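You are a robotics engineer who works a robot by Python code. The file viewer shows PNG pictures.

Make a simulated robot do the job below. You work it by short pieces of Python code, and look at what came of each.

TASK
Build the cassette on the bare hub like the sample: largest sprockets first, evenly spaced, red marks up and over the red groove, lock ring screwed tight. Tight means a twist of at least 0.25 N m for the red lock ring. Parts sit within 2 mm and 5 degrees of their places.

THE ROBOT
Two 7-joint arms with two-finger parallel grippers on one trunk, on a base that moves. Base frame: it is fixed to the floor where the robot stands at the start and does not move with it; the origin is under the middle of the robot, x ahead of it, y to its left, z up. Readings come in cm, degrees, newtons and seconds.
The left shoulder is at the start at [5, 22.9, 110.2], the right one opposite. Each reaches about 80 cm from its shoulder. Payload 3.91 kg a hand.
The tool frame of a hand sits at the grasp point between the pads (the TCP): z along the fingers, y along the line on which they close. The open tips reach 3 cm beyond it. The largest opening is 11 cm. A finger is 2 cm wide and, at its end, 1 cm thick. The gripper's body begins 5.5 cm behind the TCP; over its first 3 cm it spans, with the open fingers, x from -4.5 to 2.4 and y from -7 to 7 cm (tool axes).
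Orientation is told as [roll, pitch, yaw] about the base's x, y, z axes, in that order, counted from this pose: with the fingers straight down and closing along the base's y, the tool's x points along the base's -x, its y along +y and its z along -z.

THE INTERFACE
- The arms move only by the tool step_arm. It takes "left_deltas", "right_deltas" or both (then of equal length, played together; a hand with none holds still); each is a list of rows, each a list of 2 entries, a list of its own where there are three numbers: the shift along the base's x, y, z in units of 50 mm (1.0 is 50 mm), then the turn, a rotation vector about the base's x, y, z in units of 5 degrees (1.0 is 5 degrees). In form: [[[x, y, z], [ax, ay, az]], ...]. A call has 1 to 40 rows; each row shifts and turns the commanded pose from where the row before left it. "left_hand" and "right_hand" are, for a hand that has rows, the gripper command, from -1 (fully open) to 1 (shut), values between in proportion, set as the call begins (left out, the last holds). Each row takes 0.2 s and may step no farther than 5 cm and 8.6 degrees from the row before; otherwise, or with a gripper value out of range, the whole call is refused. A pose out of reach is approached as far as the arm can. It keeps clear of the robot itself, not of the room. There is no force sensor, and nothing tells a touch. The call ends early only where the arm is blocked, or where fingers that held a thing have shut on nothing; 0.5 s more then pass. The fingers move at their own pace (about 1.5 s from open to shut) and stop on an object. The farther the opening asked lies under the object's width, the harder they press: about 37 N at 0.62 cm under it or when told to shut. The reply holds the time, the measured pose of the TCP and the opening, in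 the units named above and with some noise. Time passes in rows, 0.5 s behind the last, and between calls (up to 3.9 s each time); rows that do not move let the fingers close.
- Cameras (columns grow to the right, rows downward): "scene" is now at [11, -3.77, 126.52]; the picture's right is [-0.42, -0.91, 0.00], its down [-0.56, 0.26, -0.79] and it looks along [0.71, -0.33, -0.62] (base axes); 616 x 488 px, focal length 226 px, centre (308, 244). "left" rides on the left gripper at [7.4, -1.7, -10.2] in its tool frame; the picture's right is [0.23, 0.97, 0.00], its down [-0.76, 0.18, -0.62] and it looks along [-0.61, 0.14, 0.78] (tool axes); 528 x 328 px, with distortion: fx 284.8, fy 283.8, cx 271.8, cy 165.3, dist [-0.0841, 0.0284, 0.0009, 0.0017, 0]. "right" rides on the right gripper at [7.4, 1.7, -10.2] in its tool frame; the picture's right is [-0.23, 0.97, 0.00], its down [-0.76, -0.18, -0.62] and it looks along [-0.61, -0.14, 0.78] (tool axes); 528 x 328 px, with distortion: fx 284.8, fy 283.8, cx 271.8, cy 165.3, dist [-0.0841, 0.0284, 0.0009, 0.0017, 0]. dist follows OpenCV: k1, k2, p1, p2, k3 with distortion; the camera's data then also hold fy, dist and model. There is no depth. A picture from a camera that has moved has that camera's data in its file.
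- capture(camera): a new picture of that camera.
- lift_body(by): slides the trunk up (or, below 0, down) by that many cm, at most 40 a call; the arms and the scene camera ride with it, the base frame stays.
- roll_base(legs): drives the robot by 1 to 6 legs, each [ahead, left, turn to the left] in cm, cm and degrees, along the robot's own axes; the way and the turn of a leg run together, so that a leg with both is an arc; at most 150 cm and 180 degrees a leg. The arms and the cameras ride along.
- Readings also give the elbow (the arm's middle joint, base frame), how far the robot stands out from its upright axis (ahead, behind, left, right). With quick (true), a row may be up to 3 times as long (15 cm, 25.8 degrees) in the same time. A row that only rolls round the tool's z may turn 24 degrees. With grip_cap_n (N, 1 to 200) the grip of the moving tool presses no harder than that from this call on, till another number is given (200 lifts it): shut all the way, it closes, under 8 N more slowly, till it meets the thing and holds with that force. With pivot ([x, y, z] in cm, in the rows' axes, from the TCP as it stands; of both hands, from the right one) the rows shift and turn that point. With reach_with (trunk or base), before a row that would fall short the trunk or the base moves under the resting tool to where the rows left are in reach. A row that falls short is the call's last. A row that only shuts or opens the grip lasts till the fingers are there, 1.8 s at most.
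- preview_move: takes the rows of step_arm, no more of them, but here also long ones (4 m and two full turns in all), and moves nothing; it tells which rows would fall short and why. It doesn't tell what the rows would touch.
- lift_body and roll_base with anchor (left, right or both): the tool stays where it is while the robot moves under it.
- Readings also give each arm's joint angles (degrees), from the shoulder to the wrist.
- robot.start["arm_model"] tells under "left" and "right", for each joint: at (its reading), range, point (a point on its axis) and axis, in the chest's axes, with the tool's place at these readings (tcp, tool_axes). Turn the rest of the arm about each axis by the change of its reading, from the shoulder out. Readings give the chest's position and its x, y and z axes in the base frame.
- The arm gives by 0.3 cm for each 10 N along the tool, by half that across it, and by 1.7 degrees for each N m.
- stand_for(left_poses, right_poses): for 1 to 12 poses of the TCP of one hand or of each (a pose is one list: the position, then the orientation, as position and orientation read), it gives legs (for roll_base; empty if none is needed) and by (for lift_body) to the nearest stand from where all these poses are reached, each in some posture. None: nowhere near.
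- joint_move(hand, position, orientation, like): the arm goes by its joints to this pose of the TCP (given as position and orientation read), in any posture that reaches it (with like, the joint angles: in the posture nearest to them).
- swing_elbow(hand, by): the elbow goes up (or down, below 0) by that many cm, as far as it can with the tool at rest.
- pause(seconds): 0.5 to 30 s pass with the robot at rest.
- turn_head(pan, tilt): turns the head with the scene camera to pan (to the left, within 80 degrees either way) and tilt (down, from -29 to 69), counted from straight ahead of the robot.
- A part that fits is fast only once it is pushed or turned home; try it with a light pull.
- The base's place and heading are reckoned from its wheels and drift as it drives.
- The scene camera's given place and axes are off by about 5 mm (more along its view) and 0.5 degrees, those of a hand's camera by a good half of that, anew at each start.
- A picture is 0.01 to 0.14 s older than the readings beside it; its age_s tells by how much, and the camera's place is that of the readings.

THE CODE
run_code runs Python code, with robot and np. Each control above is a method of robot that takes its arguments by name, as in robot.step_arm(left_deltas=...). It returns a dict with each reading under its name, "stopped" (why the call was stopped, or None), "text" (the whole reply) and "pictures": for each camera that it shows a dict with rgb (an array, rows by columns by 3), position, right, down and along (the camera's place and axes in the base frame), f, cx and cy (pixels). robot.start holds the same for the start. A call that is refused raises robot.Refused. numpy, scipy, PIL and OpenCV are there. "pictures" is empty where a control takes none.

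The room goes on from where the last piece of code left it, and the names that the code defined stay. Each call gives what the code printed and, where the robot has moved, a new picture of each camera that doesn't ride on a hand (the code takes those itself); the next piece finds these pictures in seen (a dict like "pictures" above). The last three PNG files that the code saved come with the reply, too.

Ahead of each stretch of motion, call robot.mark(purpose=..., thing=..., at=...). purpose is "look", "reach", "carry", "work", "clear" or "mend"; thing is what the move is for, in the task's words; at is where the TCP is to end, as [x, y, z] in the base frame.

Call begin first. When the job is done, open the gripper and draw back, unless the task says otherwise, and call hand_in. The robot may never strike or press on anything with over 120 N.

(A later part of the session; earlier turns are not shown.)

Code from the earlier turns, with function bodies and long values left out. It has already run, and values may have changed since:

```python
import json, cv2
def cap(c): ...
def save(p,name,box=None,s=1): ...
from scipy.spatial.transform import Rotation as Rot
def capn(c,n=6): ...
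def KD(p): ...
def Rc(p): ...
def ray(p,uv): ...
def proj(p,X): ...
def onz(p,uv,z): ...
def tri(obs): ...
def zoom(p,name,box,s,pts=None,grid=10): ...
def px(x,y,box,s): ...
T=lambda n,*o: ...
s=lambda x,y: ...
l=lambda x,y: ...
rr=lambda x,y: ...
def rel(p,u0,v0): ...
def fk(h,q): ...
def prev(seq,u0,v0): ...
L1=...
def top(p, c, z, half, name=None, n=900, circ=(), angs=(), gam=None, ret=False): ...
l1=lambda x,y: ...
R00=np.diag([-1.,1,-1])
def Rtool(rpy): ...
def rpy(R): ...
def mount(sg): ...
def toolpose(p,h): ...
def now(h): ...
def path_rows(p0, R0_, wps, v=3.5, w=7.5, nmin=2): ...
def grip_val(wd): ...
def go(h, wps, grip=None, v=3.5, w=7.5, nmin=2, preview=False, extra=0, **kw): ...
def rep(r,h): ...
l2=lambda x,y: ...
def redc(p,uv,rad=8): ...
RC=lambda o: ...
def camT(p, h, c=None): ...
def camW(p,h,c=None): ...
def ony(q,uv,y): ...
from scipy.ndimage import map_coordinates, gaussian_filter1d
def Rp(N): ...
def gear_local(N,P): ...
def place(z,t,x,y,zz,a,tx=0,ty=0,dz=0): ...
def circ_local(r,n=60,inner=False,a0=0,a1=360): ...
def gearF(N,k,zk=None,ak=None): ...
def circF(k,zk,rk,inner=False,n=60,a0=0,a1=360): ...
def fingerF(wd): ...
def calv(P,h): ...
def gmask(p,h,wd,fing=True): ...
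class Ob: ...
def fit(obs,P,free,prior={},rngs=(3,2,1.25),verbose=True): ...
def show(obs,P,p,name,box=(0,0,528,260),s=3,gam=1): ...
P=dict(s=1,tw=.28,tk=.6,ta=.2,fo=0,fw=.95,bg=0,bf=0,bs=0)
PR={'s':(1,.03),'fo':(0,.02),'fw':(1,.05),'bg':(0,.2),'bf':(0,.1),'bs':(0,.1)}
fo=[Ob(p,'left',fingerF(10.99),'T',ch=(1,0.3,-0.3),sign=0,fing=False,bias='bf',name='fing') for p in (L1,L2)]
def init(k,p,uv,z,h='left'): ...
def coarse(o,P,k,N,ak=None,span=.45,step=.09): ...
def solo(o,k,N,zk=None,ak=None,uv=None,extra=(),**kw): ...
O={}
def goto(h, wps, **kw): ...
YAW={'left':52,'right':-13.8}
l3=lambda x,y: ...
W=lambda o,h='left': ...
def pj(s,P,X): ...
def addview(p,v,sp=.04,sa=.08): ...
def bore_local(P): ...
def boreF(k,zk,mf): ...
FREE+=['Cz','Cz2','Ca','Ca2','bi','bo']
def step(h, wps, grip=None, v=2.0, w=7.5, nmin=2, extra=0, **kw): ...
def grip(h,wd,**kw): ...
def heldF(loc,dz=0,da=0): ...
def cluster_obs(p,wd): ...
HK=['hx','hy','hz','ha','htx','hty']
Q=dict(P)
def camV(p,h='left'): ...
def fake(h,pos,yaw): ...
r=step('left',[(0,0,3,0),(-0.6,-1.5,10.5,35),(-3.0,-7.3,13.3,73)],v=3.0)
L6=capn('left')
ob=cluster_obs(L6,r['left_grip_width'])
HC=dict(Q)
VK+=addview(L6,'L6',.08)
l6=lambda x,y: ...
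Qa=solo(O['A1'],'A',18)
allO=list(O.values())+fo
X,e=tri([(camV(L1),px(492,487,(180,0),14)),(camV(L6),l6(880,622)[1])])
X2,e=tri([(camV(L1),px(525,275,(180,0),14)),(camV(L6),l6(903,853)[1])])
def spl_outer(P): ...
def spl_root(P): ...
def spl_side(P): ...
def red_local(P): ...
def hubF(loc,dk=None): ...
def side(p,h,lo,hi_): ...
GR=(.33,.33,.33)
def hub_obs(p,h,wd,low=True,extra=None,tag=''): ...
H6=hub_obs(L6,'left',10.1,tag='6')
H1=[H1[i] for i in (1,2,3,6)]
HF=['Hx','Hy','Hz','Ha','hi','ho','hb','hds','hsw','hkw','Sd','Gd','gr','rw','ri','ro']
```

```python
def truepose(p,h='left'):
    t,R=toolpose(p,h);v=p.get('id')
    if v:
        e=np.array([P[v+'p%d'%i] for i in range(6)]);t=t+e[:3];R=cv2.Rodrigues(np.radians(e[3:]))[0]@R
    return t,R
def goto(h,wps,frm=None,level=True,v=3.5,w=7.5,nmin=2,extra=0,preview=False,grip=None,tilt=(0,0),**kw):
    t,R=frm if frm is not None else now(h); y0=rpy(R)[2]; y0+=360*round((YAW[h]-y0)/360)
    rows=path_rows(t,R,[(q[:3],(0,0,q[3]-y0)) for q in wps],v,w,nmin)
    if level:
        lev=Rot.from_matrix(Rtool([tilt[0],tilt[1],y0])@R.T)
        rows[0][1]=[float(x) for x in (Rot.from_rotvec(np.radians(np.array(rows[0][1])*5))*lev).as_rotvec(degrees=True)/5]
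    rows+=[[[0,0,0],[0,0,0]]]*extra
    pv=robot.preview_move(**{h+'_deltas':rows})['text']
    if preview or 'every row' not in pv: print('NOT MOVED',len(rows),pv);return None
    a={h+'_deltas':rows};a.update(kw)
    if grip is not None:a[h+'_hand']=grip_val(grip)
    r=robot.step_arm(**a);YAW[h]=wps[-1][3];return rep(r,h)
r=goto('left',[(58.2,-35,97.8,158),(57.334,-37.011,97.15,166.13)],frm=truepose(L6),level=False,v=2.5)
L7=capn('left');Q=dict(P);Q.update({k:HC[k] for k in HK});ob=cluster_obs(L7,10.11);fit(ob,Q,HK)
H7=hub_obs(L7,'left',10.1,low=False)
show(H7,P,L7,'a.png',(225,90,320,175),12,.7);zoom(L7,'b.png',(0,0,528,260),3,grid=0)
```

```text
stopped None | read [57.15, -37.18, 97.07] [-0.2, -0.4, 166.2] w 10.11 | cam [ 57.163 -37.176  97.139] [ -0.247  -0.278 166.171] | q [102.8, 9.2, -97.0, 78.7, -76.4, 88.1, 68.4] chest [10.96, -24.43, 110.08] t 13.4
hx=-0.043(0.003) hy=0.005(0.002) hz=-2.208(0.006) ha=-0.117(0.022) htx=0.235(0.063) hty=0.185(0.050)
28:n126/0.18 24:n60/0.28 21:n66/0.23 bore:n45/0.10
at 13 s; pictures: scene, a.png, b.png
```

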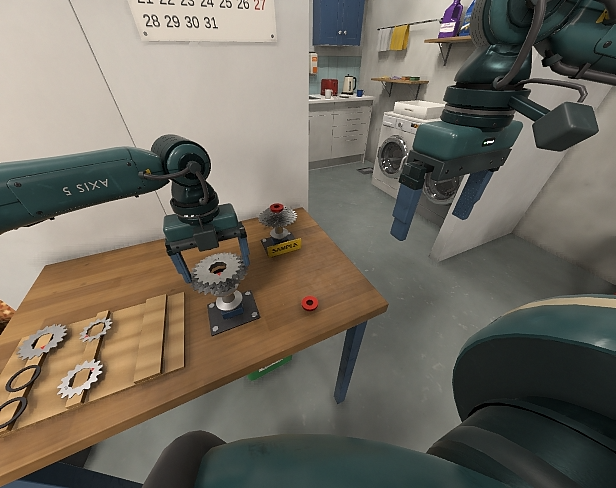

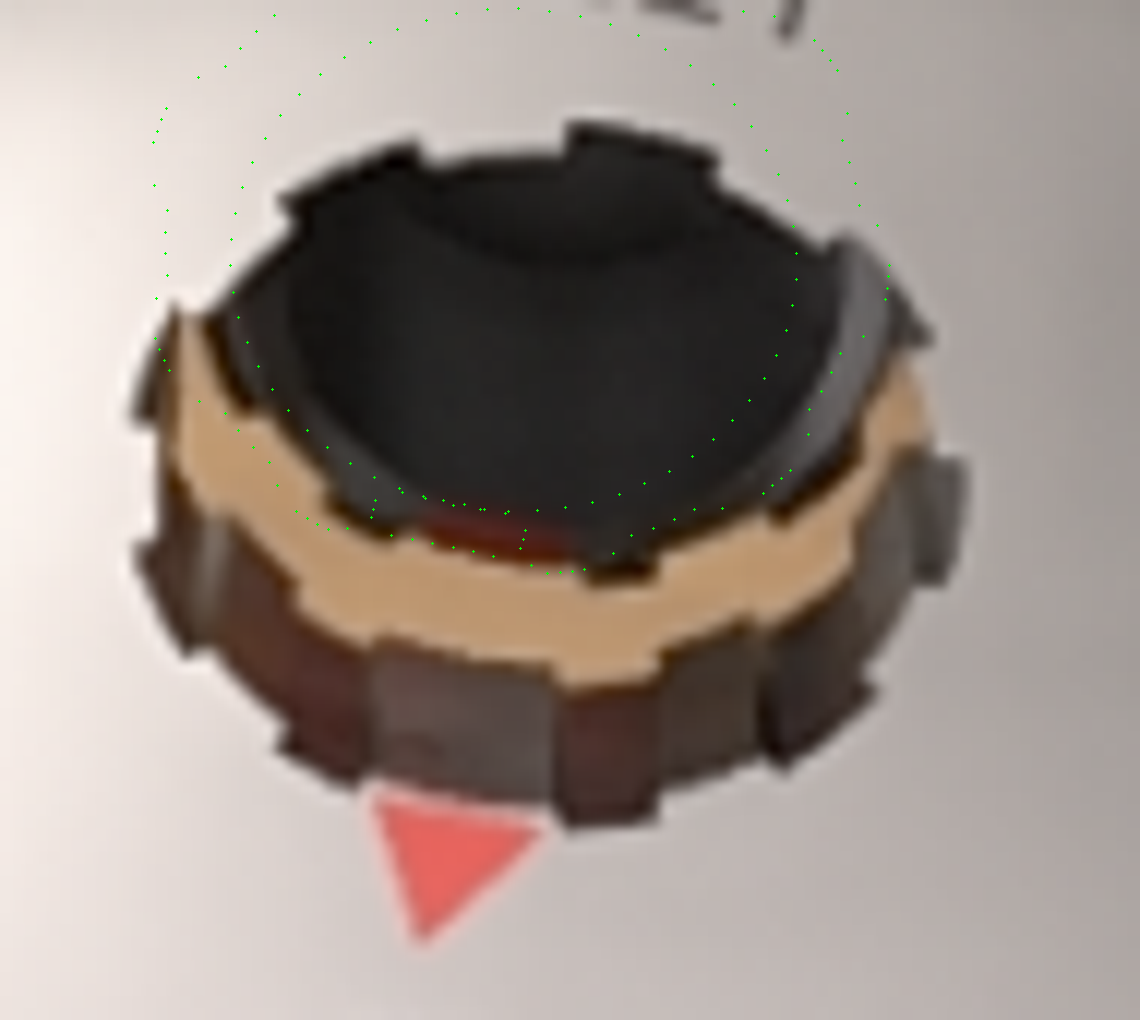

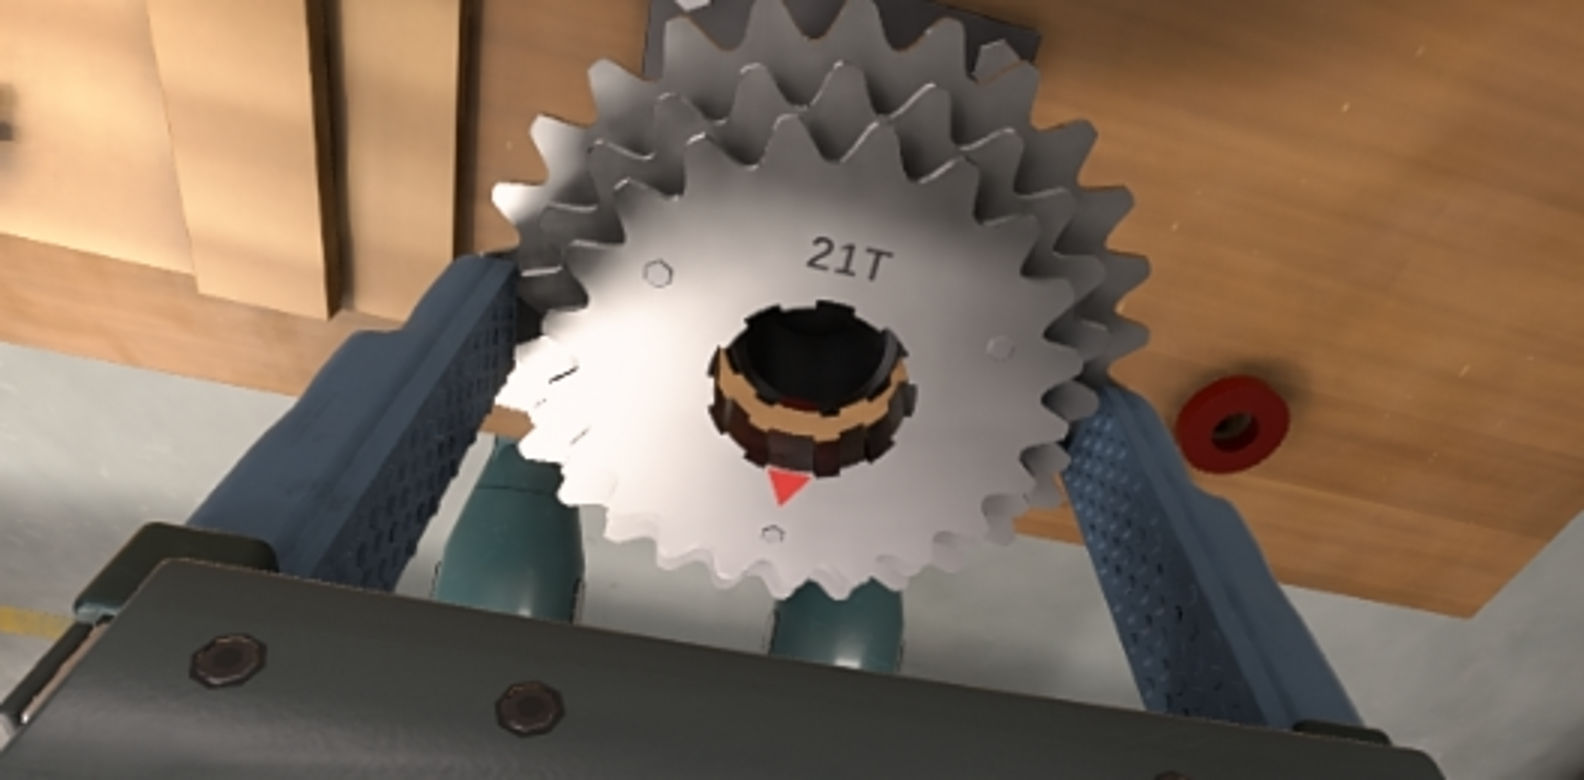

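```python
import copy
def through(ob0,Q,r=1.58,depth=0,outer=None):
    # visibility of points seen through the held part's bore
    polys=[ob0.pj(Q,heldF(lambda Q:circ_local(r,40),-d)(Q)[0]).astype(np.float32) for d in {0,depth}]
    def f(X,uv,P): return np.array([all(cv2.pointPolygonTest(pl,(float(u),float(v)),True)>1.2 for pl in polys) for u,v in uv])
    return f
def coarse_view(obs,v,span=.4,st=.05):
    best=(-1e9,)
    D=[]
    for o in obs:
        X,T_=o.F(P);uv=o.pj(P,X);ok=o.sel(X,uv,P) if o.sel else np.ones(len(X),bool)
        ui=np.clip(np.round(uv).astype(int),0,[527,327]);ok&=o.mask[ui[:,1],ui[:,0]]==0
        D.append((o,X[ok],np.cross(T_[ok],[0,0,1.])*.05))
    for dx in np.arange(-span,span+.001,st):
        for dy in np.arange(-span,span+.001,st):
            sc=0
            for o,X,nn in D:
                if not len(X):continue
                a=o.pj(P,np.vstack([X-[dx,dy,0]+nn,X-[dx,dy,0]-nn]));I=map_coordinates(o.im,[a[:,1],a[:,0]],order=1,mode='nearest');sc+=np.clip(o.sign*(I[:len(X)]-I[len(X):]),-20,40).sum()
            if sc>best[0]:best=(sc,dx,dy)
    P[v+'p0']+=best[1];P[v+'p1']+=best[2]
def offset(p,Q,depth,h='left'):
    t,R=truepose(p,h);X,_=place(np.array([0j,1+0j]),np.array([1+0j,1]),Q['hx'],Q['hy'],Q['hz'],Q['ha'],Q['htx'],Q['hty'],-depth)
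    Xw=X@R00@R.T+t;d=Xw[1]-Xw[0];a=np.degrees(np.arctan2(d[1],d[0]))
    n=R@R00@Rot.from_rotvec(np.radians([Q['htx'],Q['hty'],0])).apply([0,0,1])
    e=np.array([P['Hx']-Xw[0,0],P['Hy']-Xw[0,1],P['Hz']-Xw[0,2],(P['Ha']-a+180)%360-180]);tl=np.degrees(np.cross(n,[0,0,1]))
    print('true tool',t,rpy(R),'| to hub top',e,'| level by',tl[:2]);return e,tl
HC=dict(Q);k7=addview(L7,'L7',.12)
H7=hub_obs(L7,'left',10.1,low=False,extra=through(ob[0],Q,1.6,1.2))
coarse_view(H7,'L7');fit(H7,P,k7,PR,rngs=(2,1.25));offset(L7,Q,1.2)
Pk=dict(P)
fit(H7+H6+H1+allO,P,FREE+VK+k7+HF,PR,rngs=(1.25,))
Q=dict(P);Q.update({k:HC[k] for k in HK});fit(ob,Q,HK);offset(L7,Q,1.2)
Q['hd']=1.2
obb=Ob(L7,'left',lambda Q:heldF(bore_local,-Q['hd'])(Q),'H',ch=(1,0,0),sign=1,wd=10.1,sel=lambda X,uv,P:X[:,0]>0.4);fit([obb],Q,['hd'])
show(H7+[obb],Q,L7,'a.png',(225,90,320,175),12,.7)
```

```text
L7p0=0.102(0.033) L7p1=0.230(0.007) L7p2=0.019(0.047) L7p3=0.011(0.079) L7p4=0.003(0.080) L7p5=0.007(0.078)
in:n26/0.19 so:n16/0.08 sr:n12/0.18 ss:n5/0.24 red:n6/0.16
true tool [ 57.266 -36.947  97.158] [ -0.257  -0.284 166.179] | to hub top [ 0.068 -0.079 -0.521 -0.071] | level by [-0.044 -0.091]
lc0=0.016(0.010) lc1=0.068(0.013) lc2=0.318(0.008) lc3=-0.139(0.045) lc4=0.199(0.047) lc5=-0.080(0.019) fw=0.952(0.002) tw=0.236(0.005) tk=0.477(0.008) ta=0.191(0.008) bg=0.179(0.035) Cx=64.000(0.039) Cy=-21.205(0.044) Cz3=82.042(0.051) Ca3=47.715(0.056) Ax=73.856(0.053) Ay=-3.348(0.079) Az=81.965(0.070) Aa=173.880(0.096) Bx=60.075(0.041) By=-9.297(0.061) Bz=82.041(0.061) Ba=296.240(0.084) Dx=69.794(0.045) Dy=-12.201(0.059) Dz=82.377(0.064) Da=100.283(0.081) Cz=83.035(0.051) Cz2=82.564(0.051) Ca=62.701(0.064) Ca2=61.675(0.061) bi=1.624(0.004) bo=1.754(0.004) L1p0=-0.052(0.048) L1p1=0.185(0.046) L1p2=-0.134(0.054) L1p3=0.007(0.057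) L1p4=0.064(0.058) L1p5=-0.068(0.046) L2p0=-0.082(0.039) L2p1=-0.155(0.041) L2p2=0.007(0.039) L2p3=0.061(0.054) L2p4=0.012(0.054) L2p5=0.008(0.045) L3p0=0.018(0.039) L3p1=0.007(0.041) L3p2=0.016(0.041) L3p3=0.000(0.050) L3p4=-0.015(0.050) L3p5=0.010(0.045) L6p0=0.023(0.043) L6p1=-0.064(0.042) L6p2=0.041(0.042) L6p3=0.036(0.055) L6p4=0.039(0.060) L6p5=0.047(0.053) L7p0=0.135(0.053) L7p1=0.205(0.045) L7p2=0.005(0.062) L7p3=0.011(0.079) L7p4=-0.000(0.080) L7p5=0.006(0.078) Hx=57.357(0.040) Hy=-37.053(0.044) Hz=93.151(0.056) Ha=165.947(0.165) hi=1.279(0.004) ho=1.723(0.008) hb=1.600(0.008) hds=0.130(0.013) hsw=10.014(0.224) hkw=16.124(0.284) Sd=2.604(0.022) Gd=3.494(0.028) gr=2.975(0.011) rw=0.365(0.006) ri=1.256(0.007) ro=1.504(0.009)
in:n26/0.14 so:n16/0.09 sr:n12/0.20 ss:n5/0.21 red:n6/0.14 in6:n60/0.13 so6:n16/0.14 sr6:n11/0.08 ss6:n5/0.11 red6:n18/0.03 sb6:n13/0.08 fl6:n25/0.24 so1:n16/0.29 sr1:n16/0.11 ss1:n5/0.07 fl1:n42/0.13 C1:n196/0.13 C2:n160/0.13 A1:n126/0.20 B1:n105/0.15 B2:n62/0.20 D1:n91/0.20 D2:n91/0.16 C3:n174/0.12 B3:n23/0.19 D3:n19/0.14 t2:n76/0.27 m2:n81/0.19 b2:n45/0.14 t3:n64/0.30 m3:n74/0.30 b3:n45/0.19 A6:n73/0.23 D6:n72/0.16 B6:n49/0.26 fing:n84/0.13 fing:n82/0.13 fing:n82/0.15
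hx=-0.042(0.003) hy=0.006(0.002) hz=-2.210(0.006) ha=-0.126(0.022) htx=0.221(0.063) hty=0.168(0.050)
28:n128/0.17 24:n59/0.28 21:n65/0.22 bore:n45/0.10
true tool [ 57.299 -36.972  97.144] [ -0.258  -0.281 166.177] | to hub top [ 0.029 -0.079 -0.582 -0.104] | level by [-0.062 -0.1  ]
hd=1.175(0.007)
:n17/0.06
at 13 s; pictures: a.png
```

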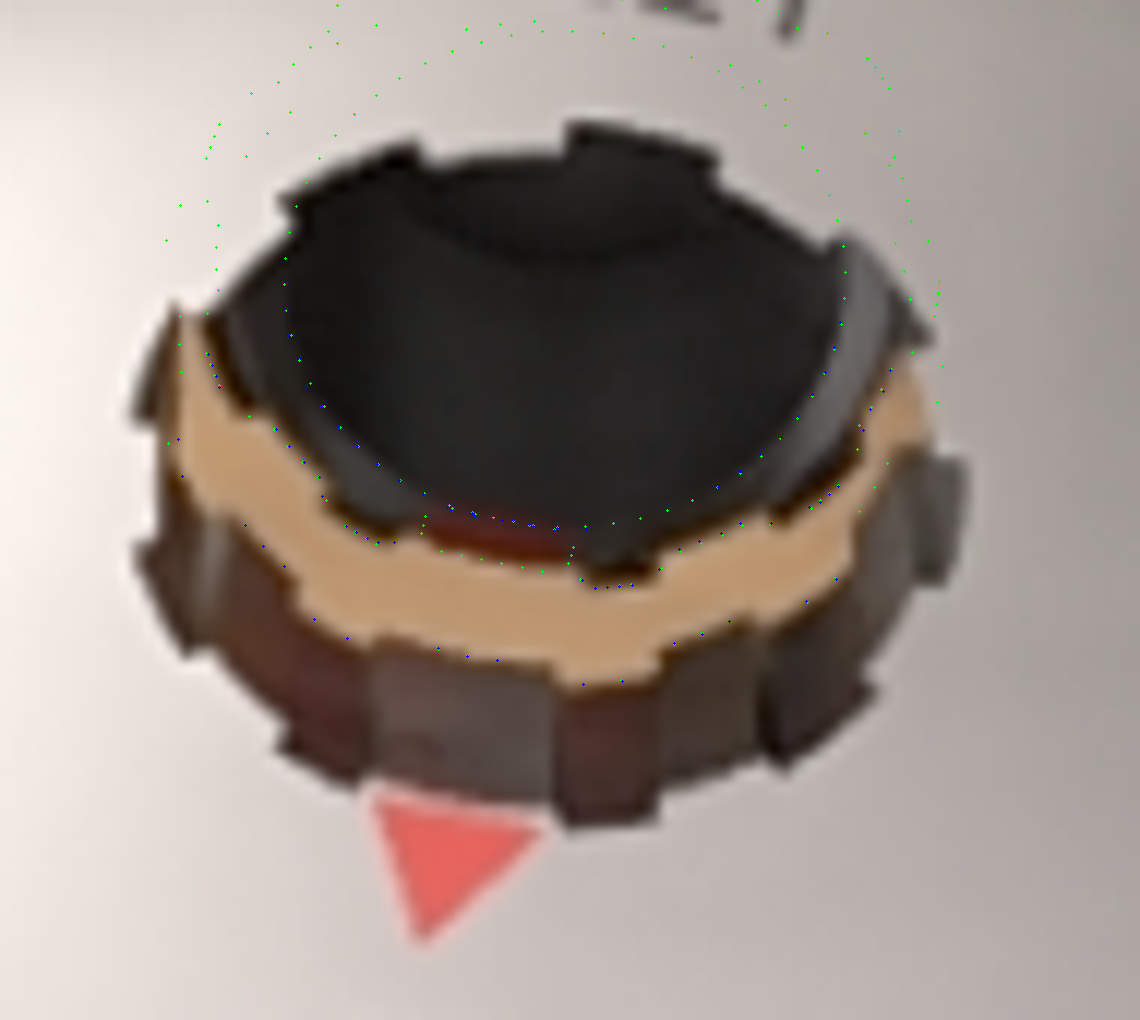

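```python
NV=[10]
def check(obsf,wd,depth,H0,prevv,rb=1.6,name='a.png',h='left',span=.3):
    p=capn(h);Q=dict(P);Q.update({k:H0[k] for k in HK});ob=obsf(p,wd);fit(ob,Q,HK,{'ha':(H0['ha'],20)})
    NV[0]+=1;v='V%d'%NV[0];ks=addview(p,v,.06)
    for i in range(3): P[ks[i]]=P[prevv+'p%d'%i];PR[ks[i]]=(P[ks[i]],.12 if i<2 else .05)
    Hh=hub_obs(p,h,wd,low=False,extra=through(ob[0],Q,rb,depth))
    coarse_view(Hh,v,span);fit(Hh,P,ks,PR,rngs=(2,1.25));e,tl=offset(p,Q,depth,h)
    show(Hh,P,p,name,(215,80,330,185),10,.7);return p,Q,e,tl
r=step('left',[(0.04,-0.08,-0.45,-0.06,-0.1,-0.1)],v=.5)
p,Q,e,tl=check(cluster_obs,10.11,1.18,HC,'L7')
```

```text
stopped None | read [57.32, -37.33, 96.61] [-0.3, -0.4, 166.1] w 10.11 | cam [ 57.322 -37.287  96.573] [ -0.28   -0.241 165.982] | q [102.3, 9.0, -97.3, 78.4, -76.8, 87.7, 68.2] chest [10.96, -24.42, 110.08] t 14.4
hx=-0.041(0.003) hy=0.007(0.002) hz=-2.213(0.006) ha=-0.135(0.021) htx=0.190(0.063) hty=0.151(0.050)
28:n126/0.16 24:n59/0.22 21:n68/0.21 bore:n45/0.12
V11p0=0.087(0.029) V11p1=0.232(0.007) V11p2=0.060(0.042) V11p3=0.008(0.080) V11p4=0.001(0.080) V11p5=-0.000(0.080)
in:n24/0.13 so:n0/0.00 sr:n0/0.00 ss:n0/0.00 red:n0/0.00
true tool [ 57.409 -37.055  96.633] [ -0.288  -0.243 165.982] | to hub top [-0.082  0.003 -0.088  0.1  ] | level by [-0.117 -0.065]
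at 14 s; pictures: scene, a.png
```

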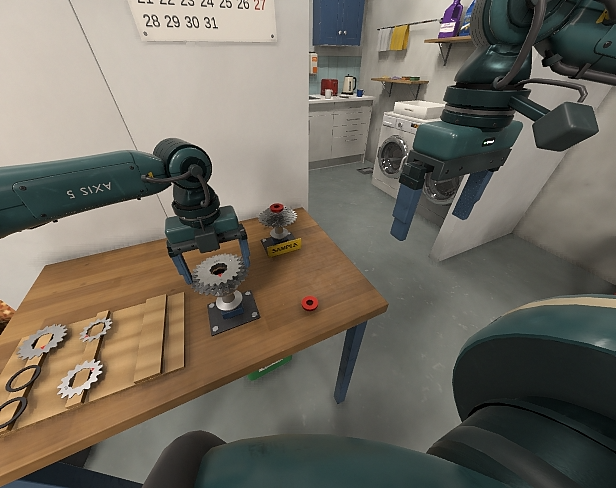

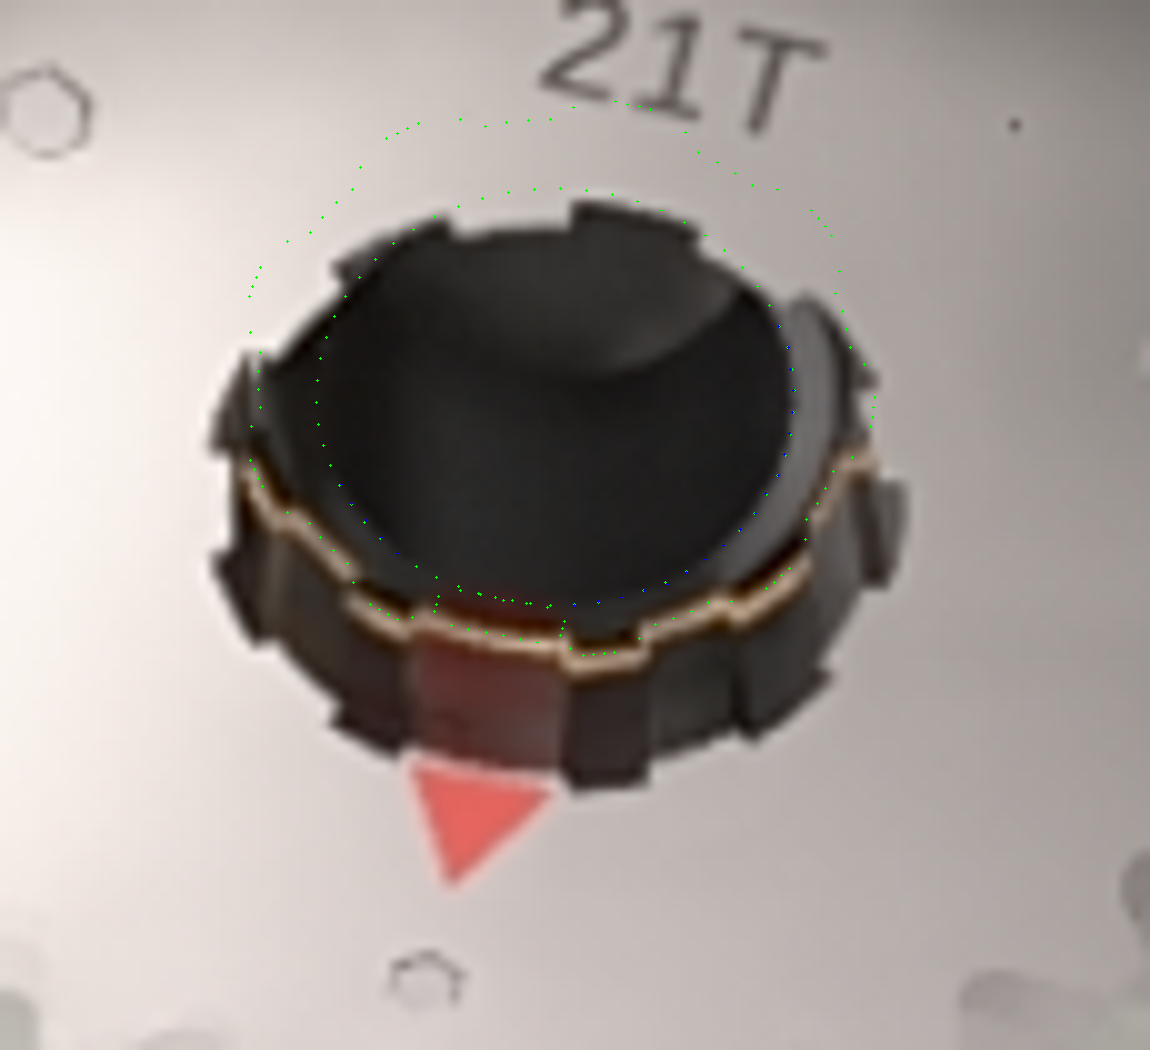

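```python
r=step('left',[(-0.06,0,-0.1,0),(-0.06,0,-0.8,0)],v=.25)
p,Q,e,tl=check(cluster_obs,10.11,1.18,HC,p['id'])
```

```text
stopped None | read [57.24, -37.35, 95.9] [-0.3, -0.3, 165.9] w 10.11 | cam [ 57.245 -37.328  95.968] [ -0.263  -0.274 166.127] | q [101.8, 9.1, -97.6, 78.8, -77.2, 87.0, 68.4] chest [10.95, -24.43, 110.08] t 15.7
hx=-0.041(0.004) hy=0.006(0.002) hz=-2.212(0.006) ha=-0.142(0.022) htx=0.188(0.065) hty=0.239(0.052)
28:n132/0.22 24:n60/0.26 21:n75/0.18 bore:n45/0.17
V12p0=0.108(0.015) V12p1=0.301(0.005) V12p2=0.039(0.029) V12p3=-0.001(0.079) V12p4=0.001(0.080) V12p5=0.000(0.080)
in:n27/0.14 so:n0/0.00 sr:n0/0.00 ss:n0/0.00 red:n0/0.00
true tool [ 57.353 -37.027  96.007] [ -0.262  -0.274 166.127] | to hub top [-0.026 -0.024  0.537 -0.038] | level by [-0.08  -0.017]
at 16 s; pictures: scene, a.png
```

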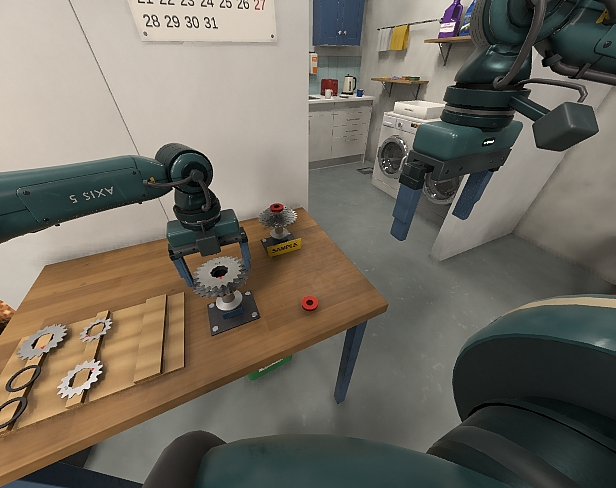

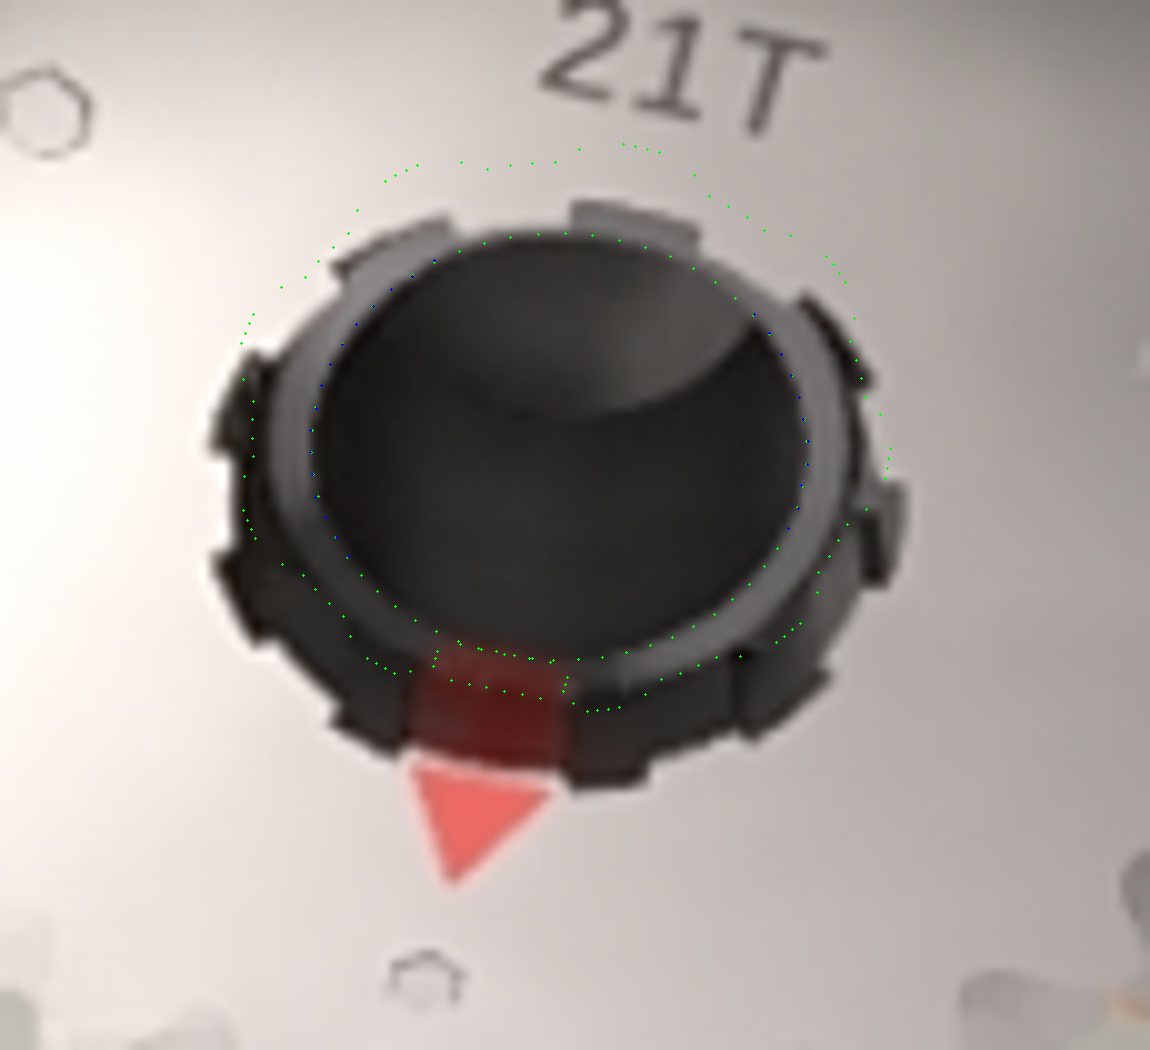

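```python
r=step('left',[(-0.01,-0.01,-2.1,0)],v=.6)
p,Q,e,tl=check(cluster_obs,10.11,1.18,HC,p['id'],rb=3)
```

```text
stopped None | read [57.17, -37.11, 93.68] [0.1, 0.1, 166.1] w 10.11 | cam [ 57.177 -37.235  93.861] [  0.034   0.154 165.955] | q [99.9, 9.4, -98.8, 79.9, -79.1, 84.7, 69.1] chest [10.95, -24.43, 110.09] t 16.8
hx=-0.052(0.003) hy=0.005(0.002) hz=-2.208(0.006) ha=-0.098(0.023) htx=0.178(0.064) hty=-0.120(0.053)
28:n129/0.24 24:n70/0.23 21:n80/0.18 bore:n18/0.12
V13p0=0.155(0.012) V13p1=0.218(0.003) V13p2=0.065(0.021) V13p3=0.000(0.079) V13p4=0.000(0.080) V13p5=-0.000(0.080)
in:n38/0.08 so:n1/0.05 sr:n0/0.00 ss:n0/0.00 red:n0/0.00
true tool [ 57.331 -37.017  93.926] [  0.034   0.154 165.955] | to hub top [-0.029 -0.011  2.613  0.09 ] | level by [ 0.214 -0.018]
at 17 s; pictures: scene, a.png
```

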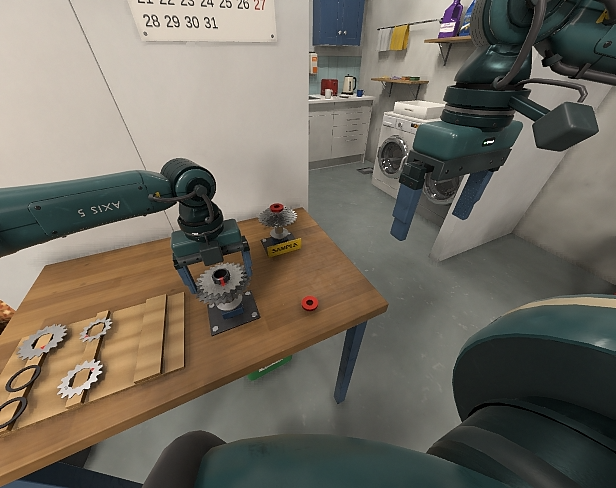

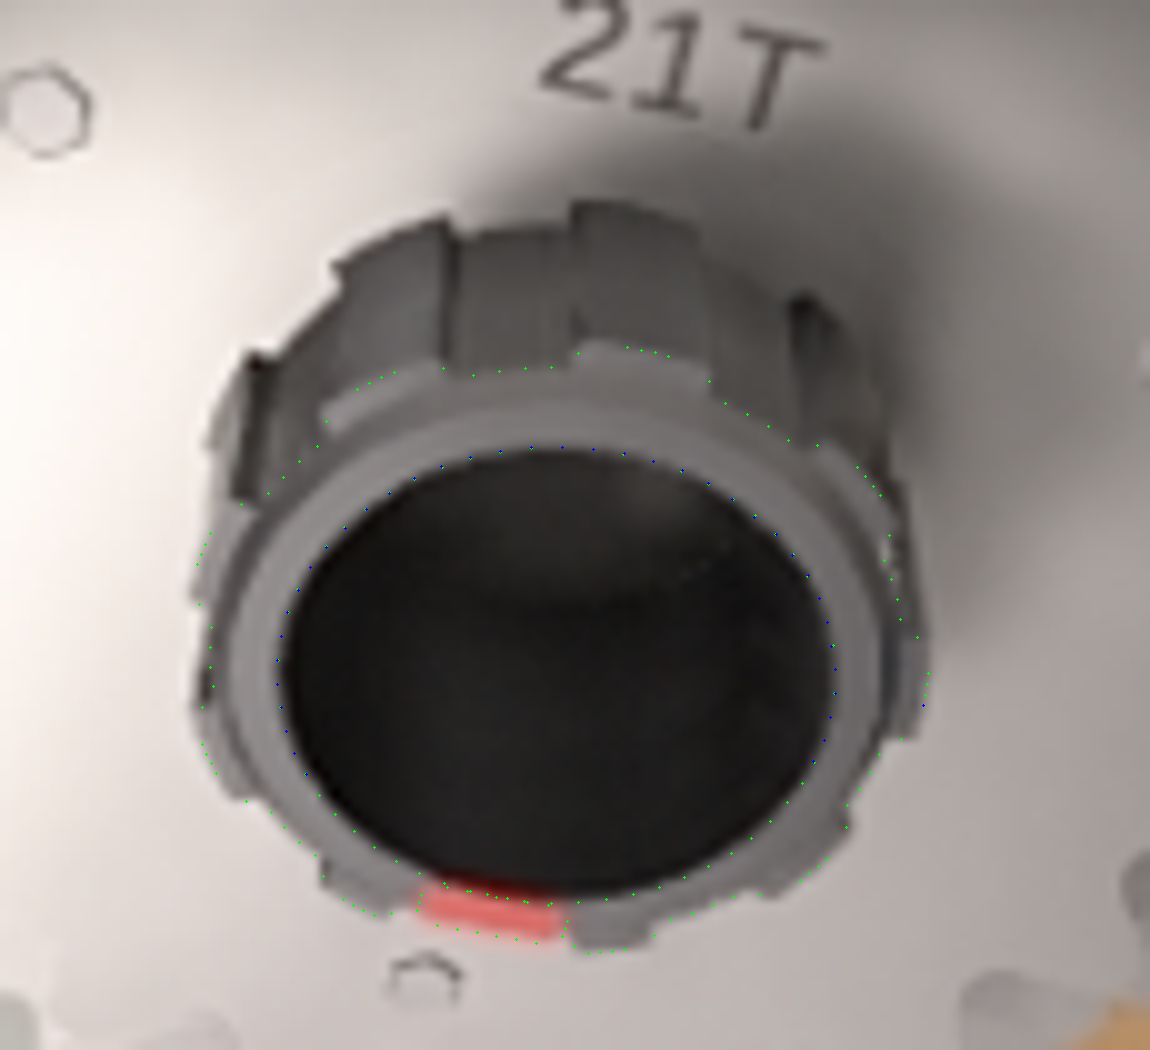

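```python
Lseat=p
P.update(Ez=82.15,Fz=82.15,so=2.2,si=1.78,sth=.3)
for k,o in(('E',l1(1294,528)),('F',l1(1470,275))):
    P[k+'x'],P[k+'y'],_=onz(camV(L1),o[1],82.0)[0]
def sideK(p,k,lo,hi_,h='left'):
    c=camW(p,h)['position']
    def f(X,uv,P):
        d=X[:,:2]-[P[k+'x'],P[k+'y']];d/=np.linalg.norm(d,axis=1)[:,None];e=c[:2]-[P[k+'x'],P[k+'y']];e/=np.linalg.norm(e);s_=d@e
        return (s_>=lo)&(s_<=hi_)
    return f
def spacer_W(p,k,wd=11):
    F=lambda rk,inner,low:(lambda P: place(*circ_local(P[rk],48,inner),P[k+'x'],P[k+'y'],P[k+'z']-(P['sth'] if low else 0),0))
    kw=dict(ch=(1,0,-1),sign=1,wd=wd,minc=5)
    return [Ob(p,'left',F('so',0,0),sel=sideK(p,k,-1,-.1),name=k+'of',**kw),Ob(p,'left',F('so',0,1),sel=sideK(p,k,.1,1),name=k+'on',**kw),
            Ob(p,'left',F('si',1,0),sel=sideK(p,k,.1,1),name=k+'in',**kw),Ob(p,'left',F('si',1,1),sel=sideK(p,k,-1,-.1),name=k+'if',**kw)]
SO=spacer_W(L1,'E')+spacer_W(L1,'F');fit(SO,P,['Ex','Ey','Fx','Fy','so','si','sth'],PR)
robot.mark(purpose='clear',thing='largest sprockets (cluster)',at=[57.3,-37.0,99])
r=grip('left',11)
p,Q,e,tl=check(cluster_obs,11,1.18,HC,p['id'],rb=3)
```

```text
Ex=66.483(0.009) Ey=-1.267(0.013) Fx=60.852(0.007) Fy=0.066(0.015) so=2.190(0.008) si=1.754(0.009) sth=0.331(0.028)
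Eof:n22/0.08 Eon:n22/0.11 Ein:n17/0.20 Eif:n22/0.12 Fof:n13/0.09 Fon:n22/0.08 Fin:n16/0.27 Fif:n22/0.08
stopped None | read [57.09, -37.13, 93.62] [0.1, 0.2, 166.1] w 10.97 | cam [ 57.206 -37.212  93.887] [ -0.048   0.244 166.012] | q [99.9, 9.4, -98.9, 79.9, -79.2, 84.6, 69.1] chest [10.94, -24.42, 110.09] t 17.4
hx=-0.047(0.003) hy=0.005(0.002) hz=-2.135(0.006) ha=-0.086(0.022) htx=-0.028(0.062) hty=-0.224(0.053)
28:n135/0.27 24:n86/0.35 21:n74/0.23 bore:n22/0.14
V14p0=0.143(0.013) V14p1=0.180(0.003) V14p2=-0.009(0.021) V14p3=0.001(0.079) V14p4=-0.005(0.080) V14p5=-0.000(0.080)
in:n38/0.08 so:n1/0.19 sr:n0/0.00 ss:n0/0.00 red:n0/0.00
true tool [ 57.348 -37.032  93.878] [ -0.05    0.248 166.012] | to hub top [-0.046 -0.006  2.588  0.021] | level by [-0.069  0.042]
at 17 s; pictures: scene, a.png
```

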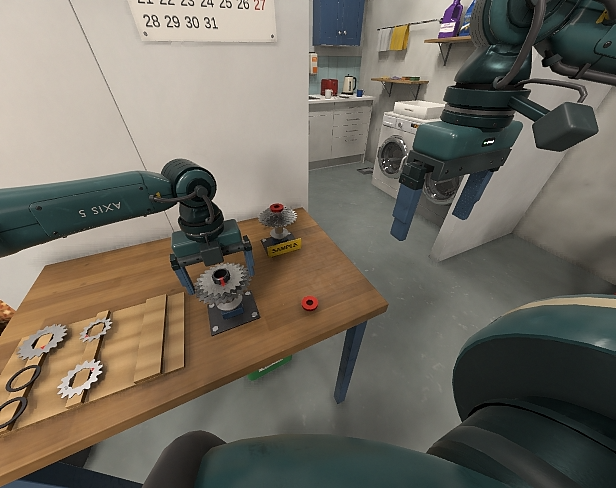

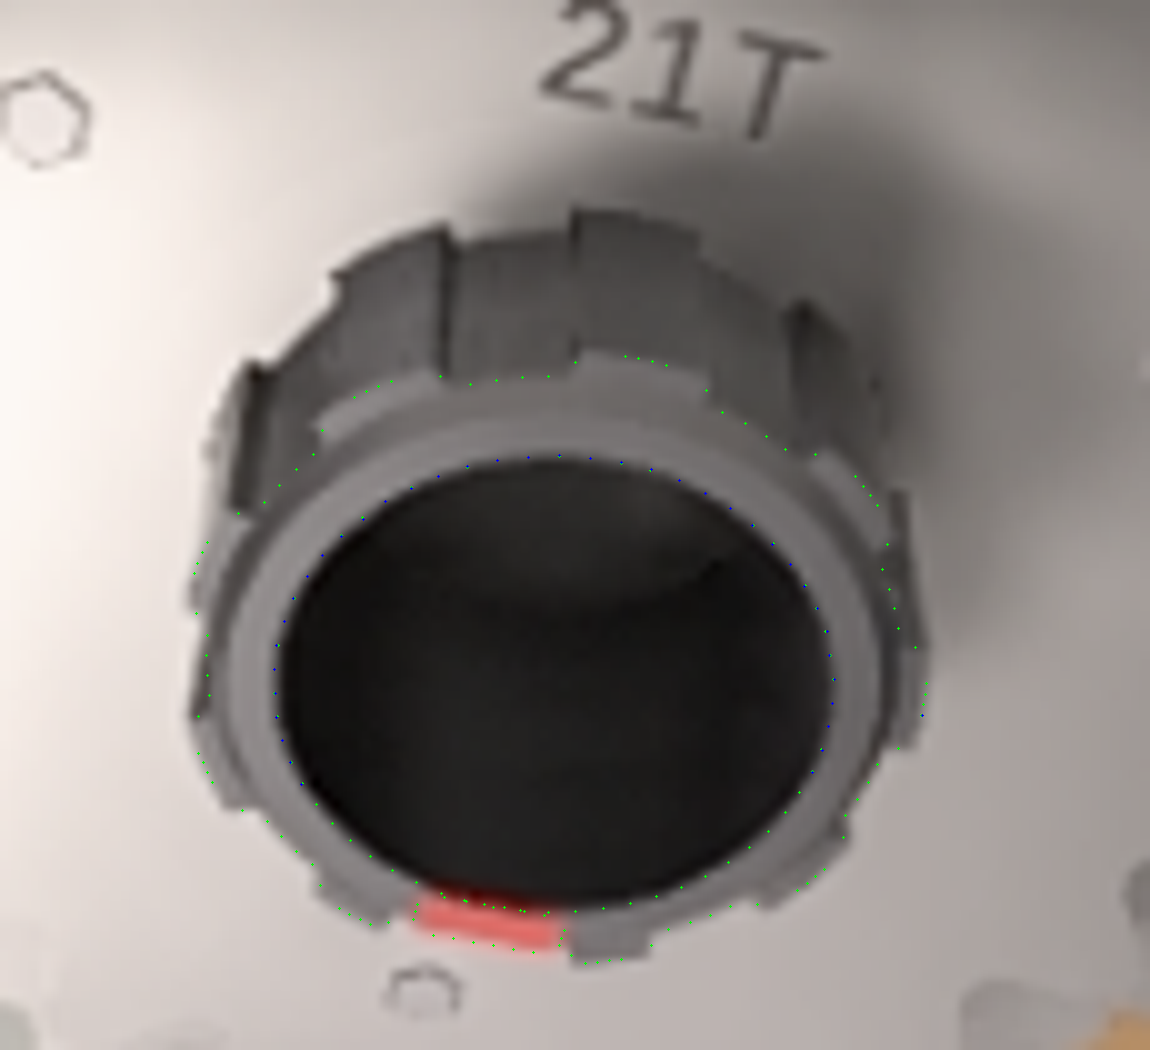

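```python
Lrel=p;HUBV=p['id']
robot.mark(purpose='reach',thing='first spacer',at=[60.85,0.07,84.8])
r=goto('left',[(57.35,-37.03,97.5,166),(58,-30,99,166),(60.4,-5,92,166),(60.85,0.07,87.5,166)],frm=truepose(p),level=False,v=4.5)
L8=capn('left');k8=addview(L8,'L8',.15)
S8=spacer_W(L8,'E')+spacer_W(L8,'F');O['B8']=Ob(L8,'left',gearF(15,'B'),bias='bg',name='B8')
show(S8+[O['B8']],P,L8,'a.png')
```

```text
stopped None | read [60.76, -0.0, 87.29] [0.0, -0.1, 165.9] w 10.97 | cam [60.835 -0.008 87.385] [ -0.024  -0.041 166.119] | q [97.1, 69.8, -105.7, 105.9, -90.1, 80.7, 35.6] chest [10.91, -24.54, 110.2] t 20.3
at 20 s; pictures: scene, a.png
```

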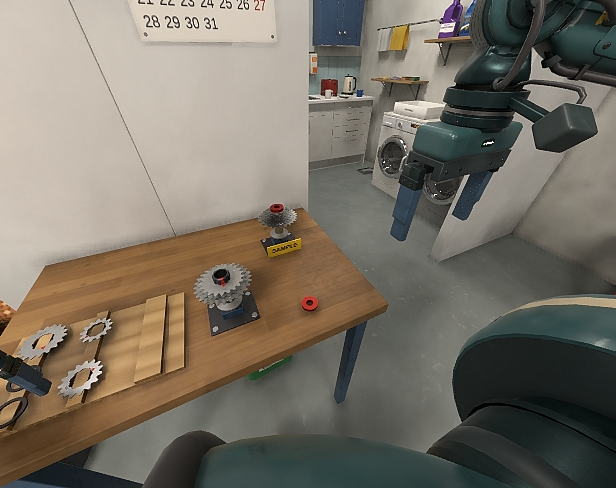

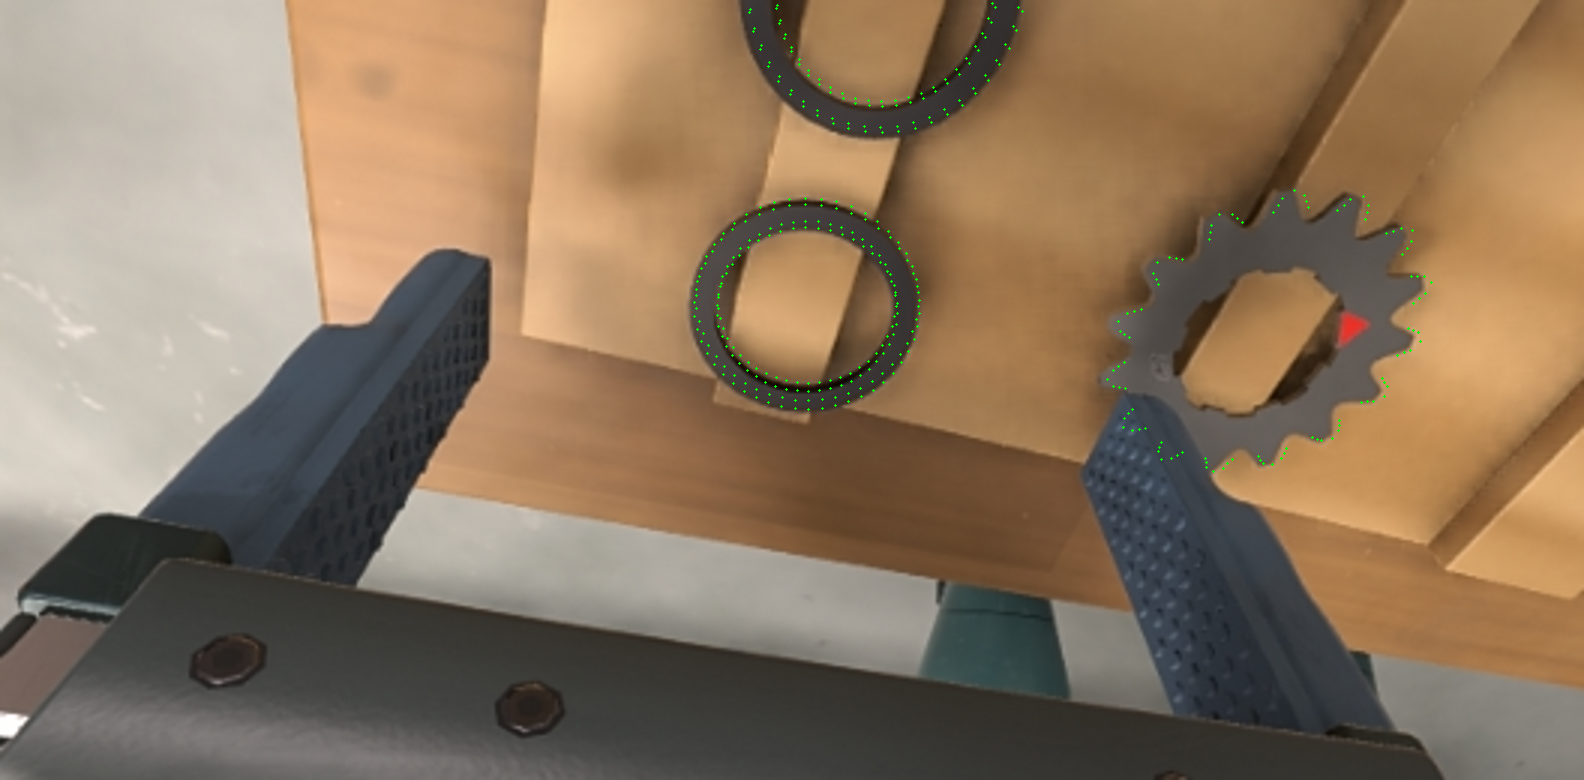

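```python
O['B8']=Ob(L8,'left',gearF(15,'B'),ch=(1,0,-1.3),sign=1,name='B8')
PR.update(Ez=(82.16,.1),Fz=(82.16,.1))
SF=['Ex','Ey','Fx','Fy','Ez','Fz','so','si','sth']
fit(S8+[O['B8']],P,k8,PR,rngs=(4,2))
fit(S8+SO+[O['B8']],P,k8+SF,PR,rngs=(2,1.25))
t,R=truepose(L8);print(t,rpy(R),np.array([P['Fx'],P['Fy'],P['Fz']])-t)
for k in 'EF':
    Q=dict(P);fit([o for o in S8 if o.name[0]==k],Q,[k+'x',k+'y',k+'z','sth'],{},rngs=(1.25,))
show(S8+[O['B8']],P,L8,'a.png',(220,0,490,170),5.5)
```

```text
L8p0=0.106(0.009) L8p1=-0.027(0.008) L8p2=0.044(0.013) L8p3=-0.484(0.070) L8p4=0.082(0.075) L8p5=-0.080(0.038)
Eof:n19/0.75 Eon:n3/2.43 Ein:n3/0.19 Eif:n19/0.36 Fof:n22/0.29 Fon:n22/0.81 Fin:n21/0.51 Fif:n21/0.30 B8:n78/0.59
L8p0=0.035(0.011) L8p1=-0.154(0.012) L8p2=0.021(0.015) L8p3=0.004(0.064) L8p4=0.111(0.075) L8p5=-0.020(0.036) Ex=66.434(0.007) Ey=-1.335(0.008) Fx=60.840(0.005) Fy=-0.019(0.009) Ez=82.220(0.014) Fz=82.210(0.013) so=2.206(0.004) si=1.748(0.003) sth=0.284(0.015)
Eof:n19/0.09 Eon:n3/1.50 Ein:n3/0.15 Eif:n19/0.11 Fof:n23/0.10 Fon:n23/0.38 Fin:n22/0.18 Fif:n22/0.30 Eof:n22/0.13 Eon:n22/0.19 Ein:n17/0.26 Eif:n22/0.18 Fof:n13/0.07 Fon:n22/0.15 Fin:n16/0.26 Fif:n22/0.13 B8:n78/0.28
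[60.87  -0.163 87.405] [ -0.001  -0.149 166.099] [-0.03   0.144 -5.195]
Ex=66.462(0.017) Ey=-1.322(0.007) Ez=82.317(0.055) sth=0.268(0.020)
Eof:n19/0.10 Eon:n3/0.93 Ein:n3/0.36 Eif:n19/0.11
Fx=60.847(0.008) Fy=-0.022(0.003) Fz=82.219(0.016) sth=0.284(0.012)
Fof:n23/0.12 Fon:n23/0.35 Fin:n22/0.11 Fif:n22/0.28
at 20 s; pictures: a.png
```

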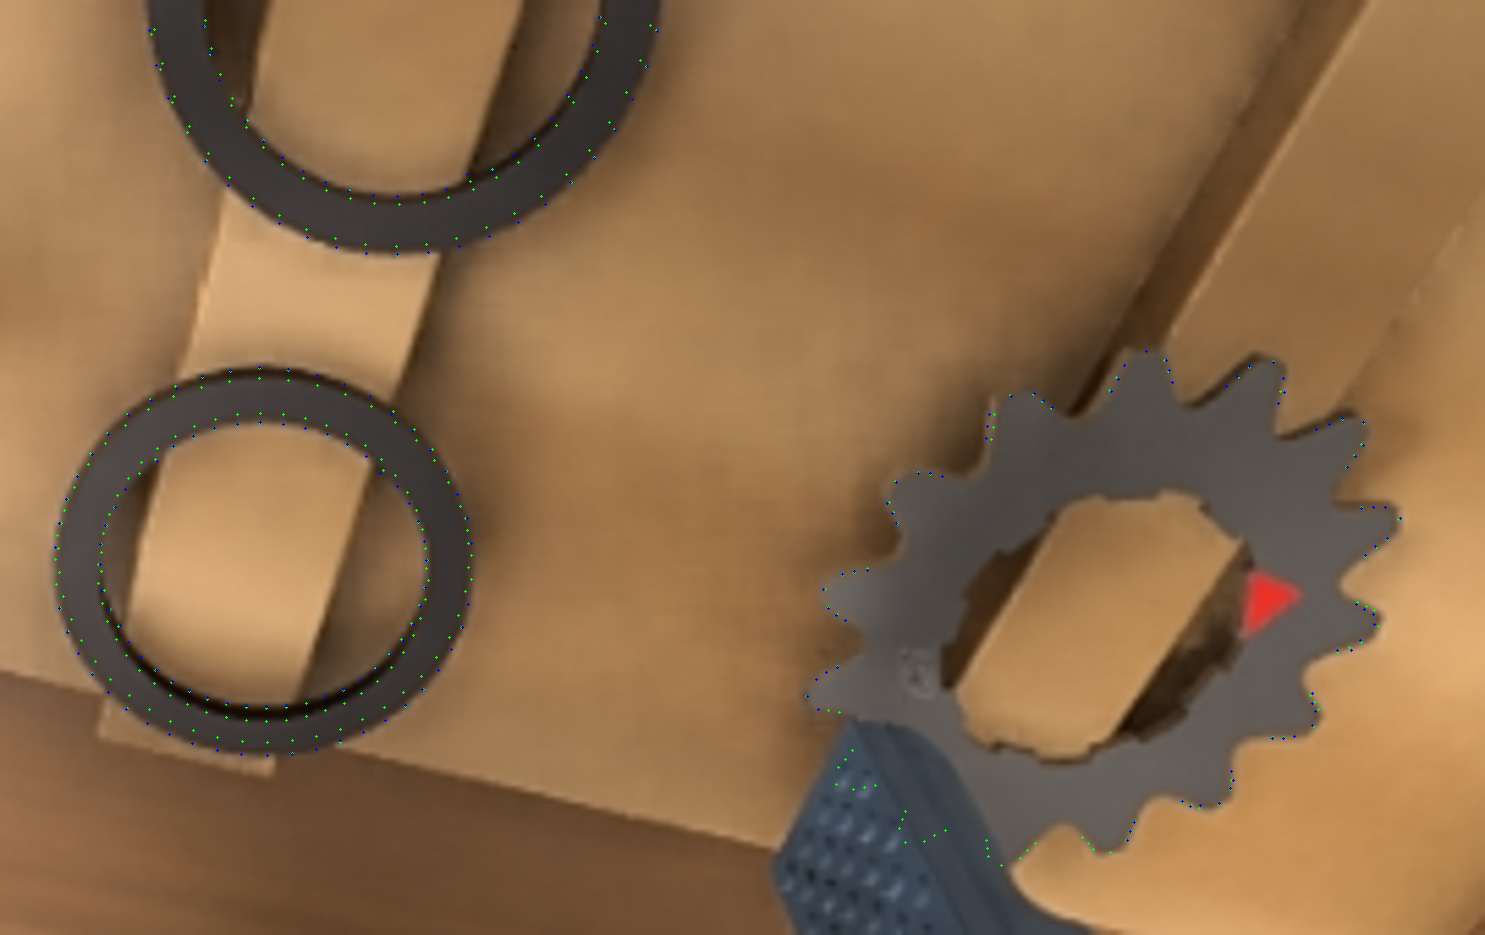

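```python
def sideH(lo,hi_,h='left'):
    e=np.array([-7.4,-1.7 if h=='left' else 1.7]);e/=np.linalg.norm(e)
    def f(X,uv,Q):
        d=X[:,:2]-[Q['hx'],Q['hy']];s_=d@e/np.linalg.norm(d,axis=1);return (s_>=lo)&(s_<=hi_)
    return f
def spacer_obs(p,wd,ch=(1,0,-1)):
    F=lambda rk,inner,low:heldF(lambda Q:circ_local(Q[rk],72,inner),-.3*low)
    kw=dict(ch=ch,sign=1,wd=wd,minc=5)
    return [Ob(p,'left',F('so',0,0),'H',sel=sideH(-1,.1),name='of',**kw),Ob(p,'left',F('so',0,1),'H',sel=sideH(.45,1),name='on',**kw),
            Ob(p,'left',F('si',1,0),'H',sel=sideH(.35,1),name='in',**kw),Ob(p,'left',F('si',1,1),'H',sel=sideH(-1,0.1),name='if',**kw)]
r=step('left',[(-0.03,0.144,-2.55,0)],grip=5.6,v=.9)
p=capn('left');Q=dict(P);Q.update(hx=0,hy=0,hz=-2.63,ha=0,htx=0,hty=0)
ob=spacer_obs(p,r['left_grip_width']);fit(ob,Q,['hx','hy','hz']);show(ob,Q,p,'a.png',(170,50,370,200),6)
```

```text
stopped None | read [60.74, 0.14, 84.82] [-0.1, -0.1, 165.9] w 5.58 | cam [60.908  0.181 84.903] [ -0.04   -0.03  166.066] | q [94.1, 69.5, -106.7, 105.2, -92.0, 77.4, 35.6] chest [10.91, -24.53, 110.2] t 21.4
hx=-0.035(0.006) hy=-0.001(0.003) hz=-2.776(0.011)
of:n38/0.14 on:n25/0.49 in:n28/0.09 if:n38/0.26
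at 21 s; pictures: scene, a.png
```

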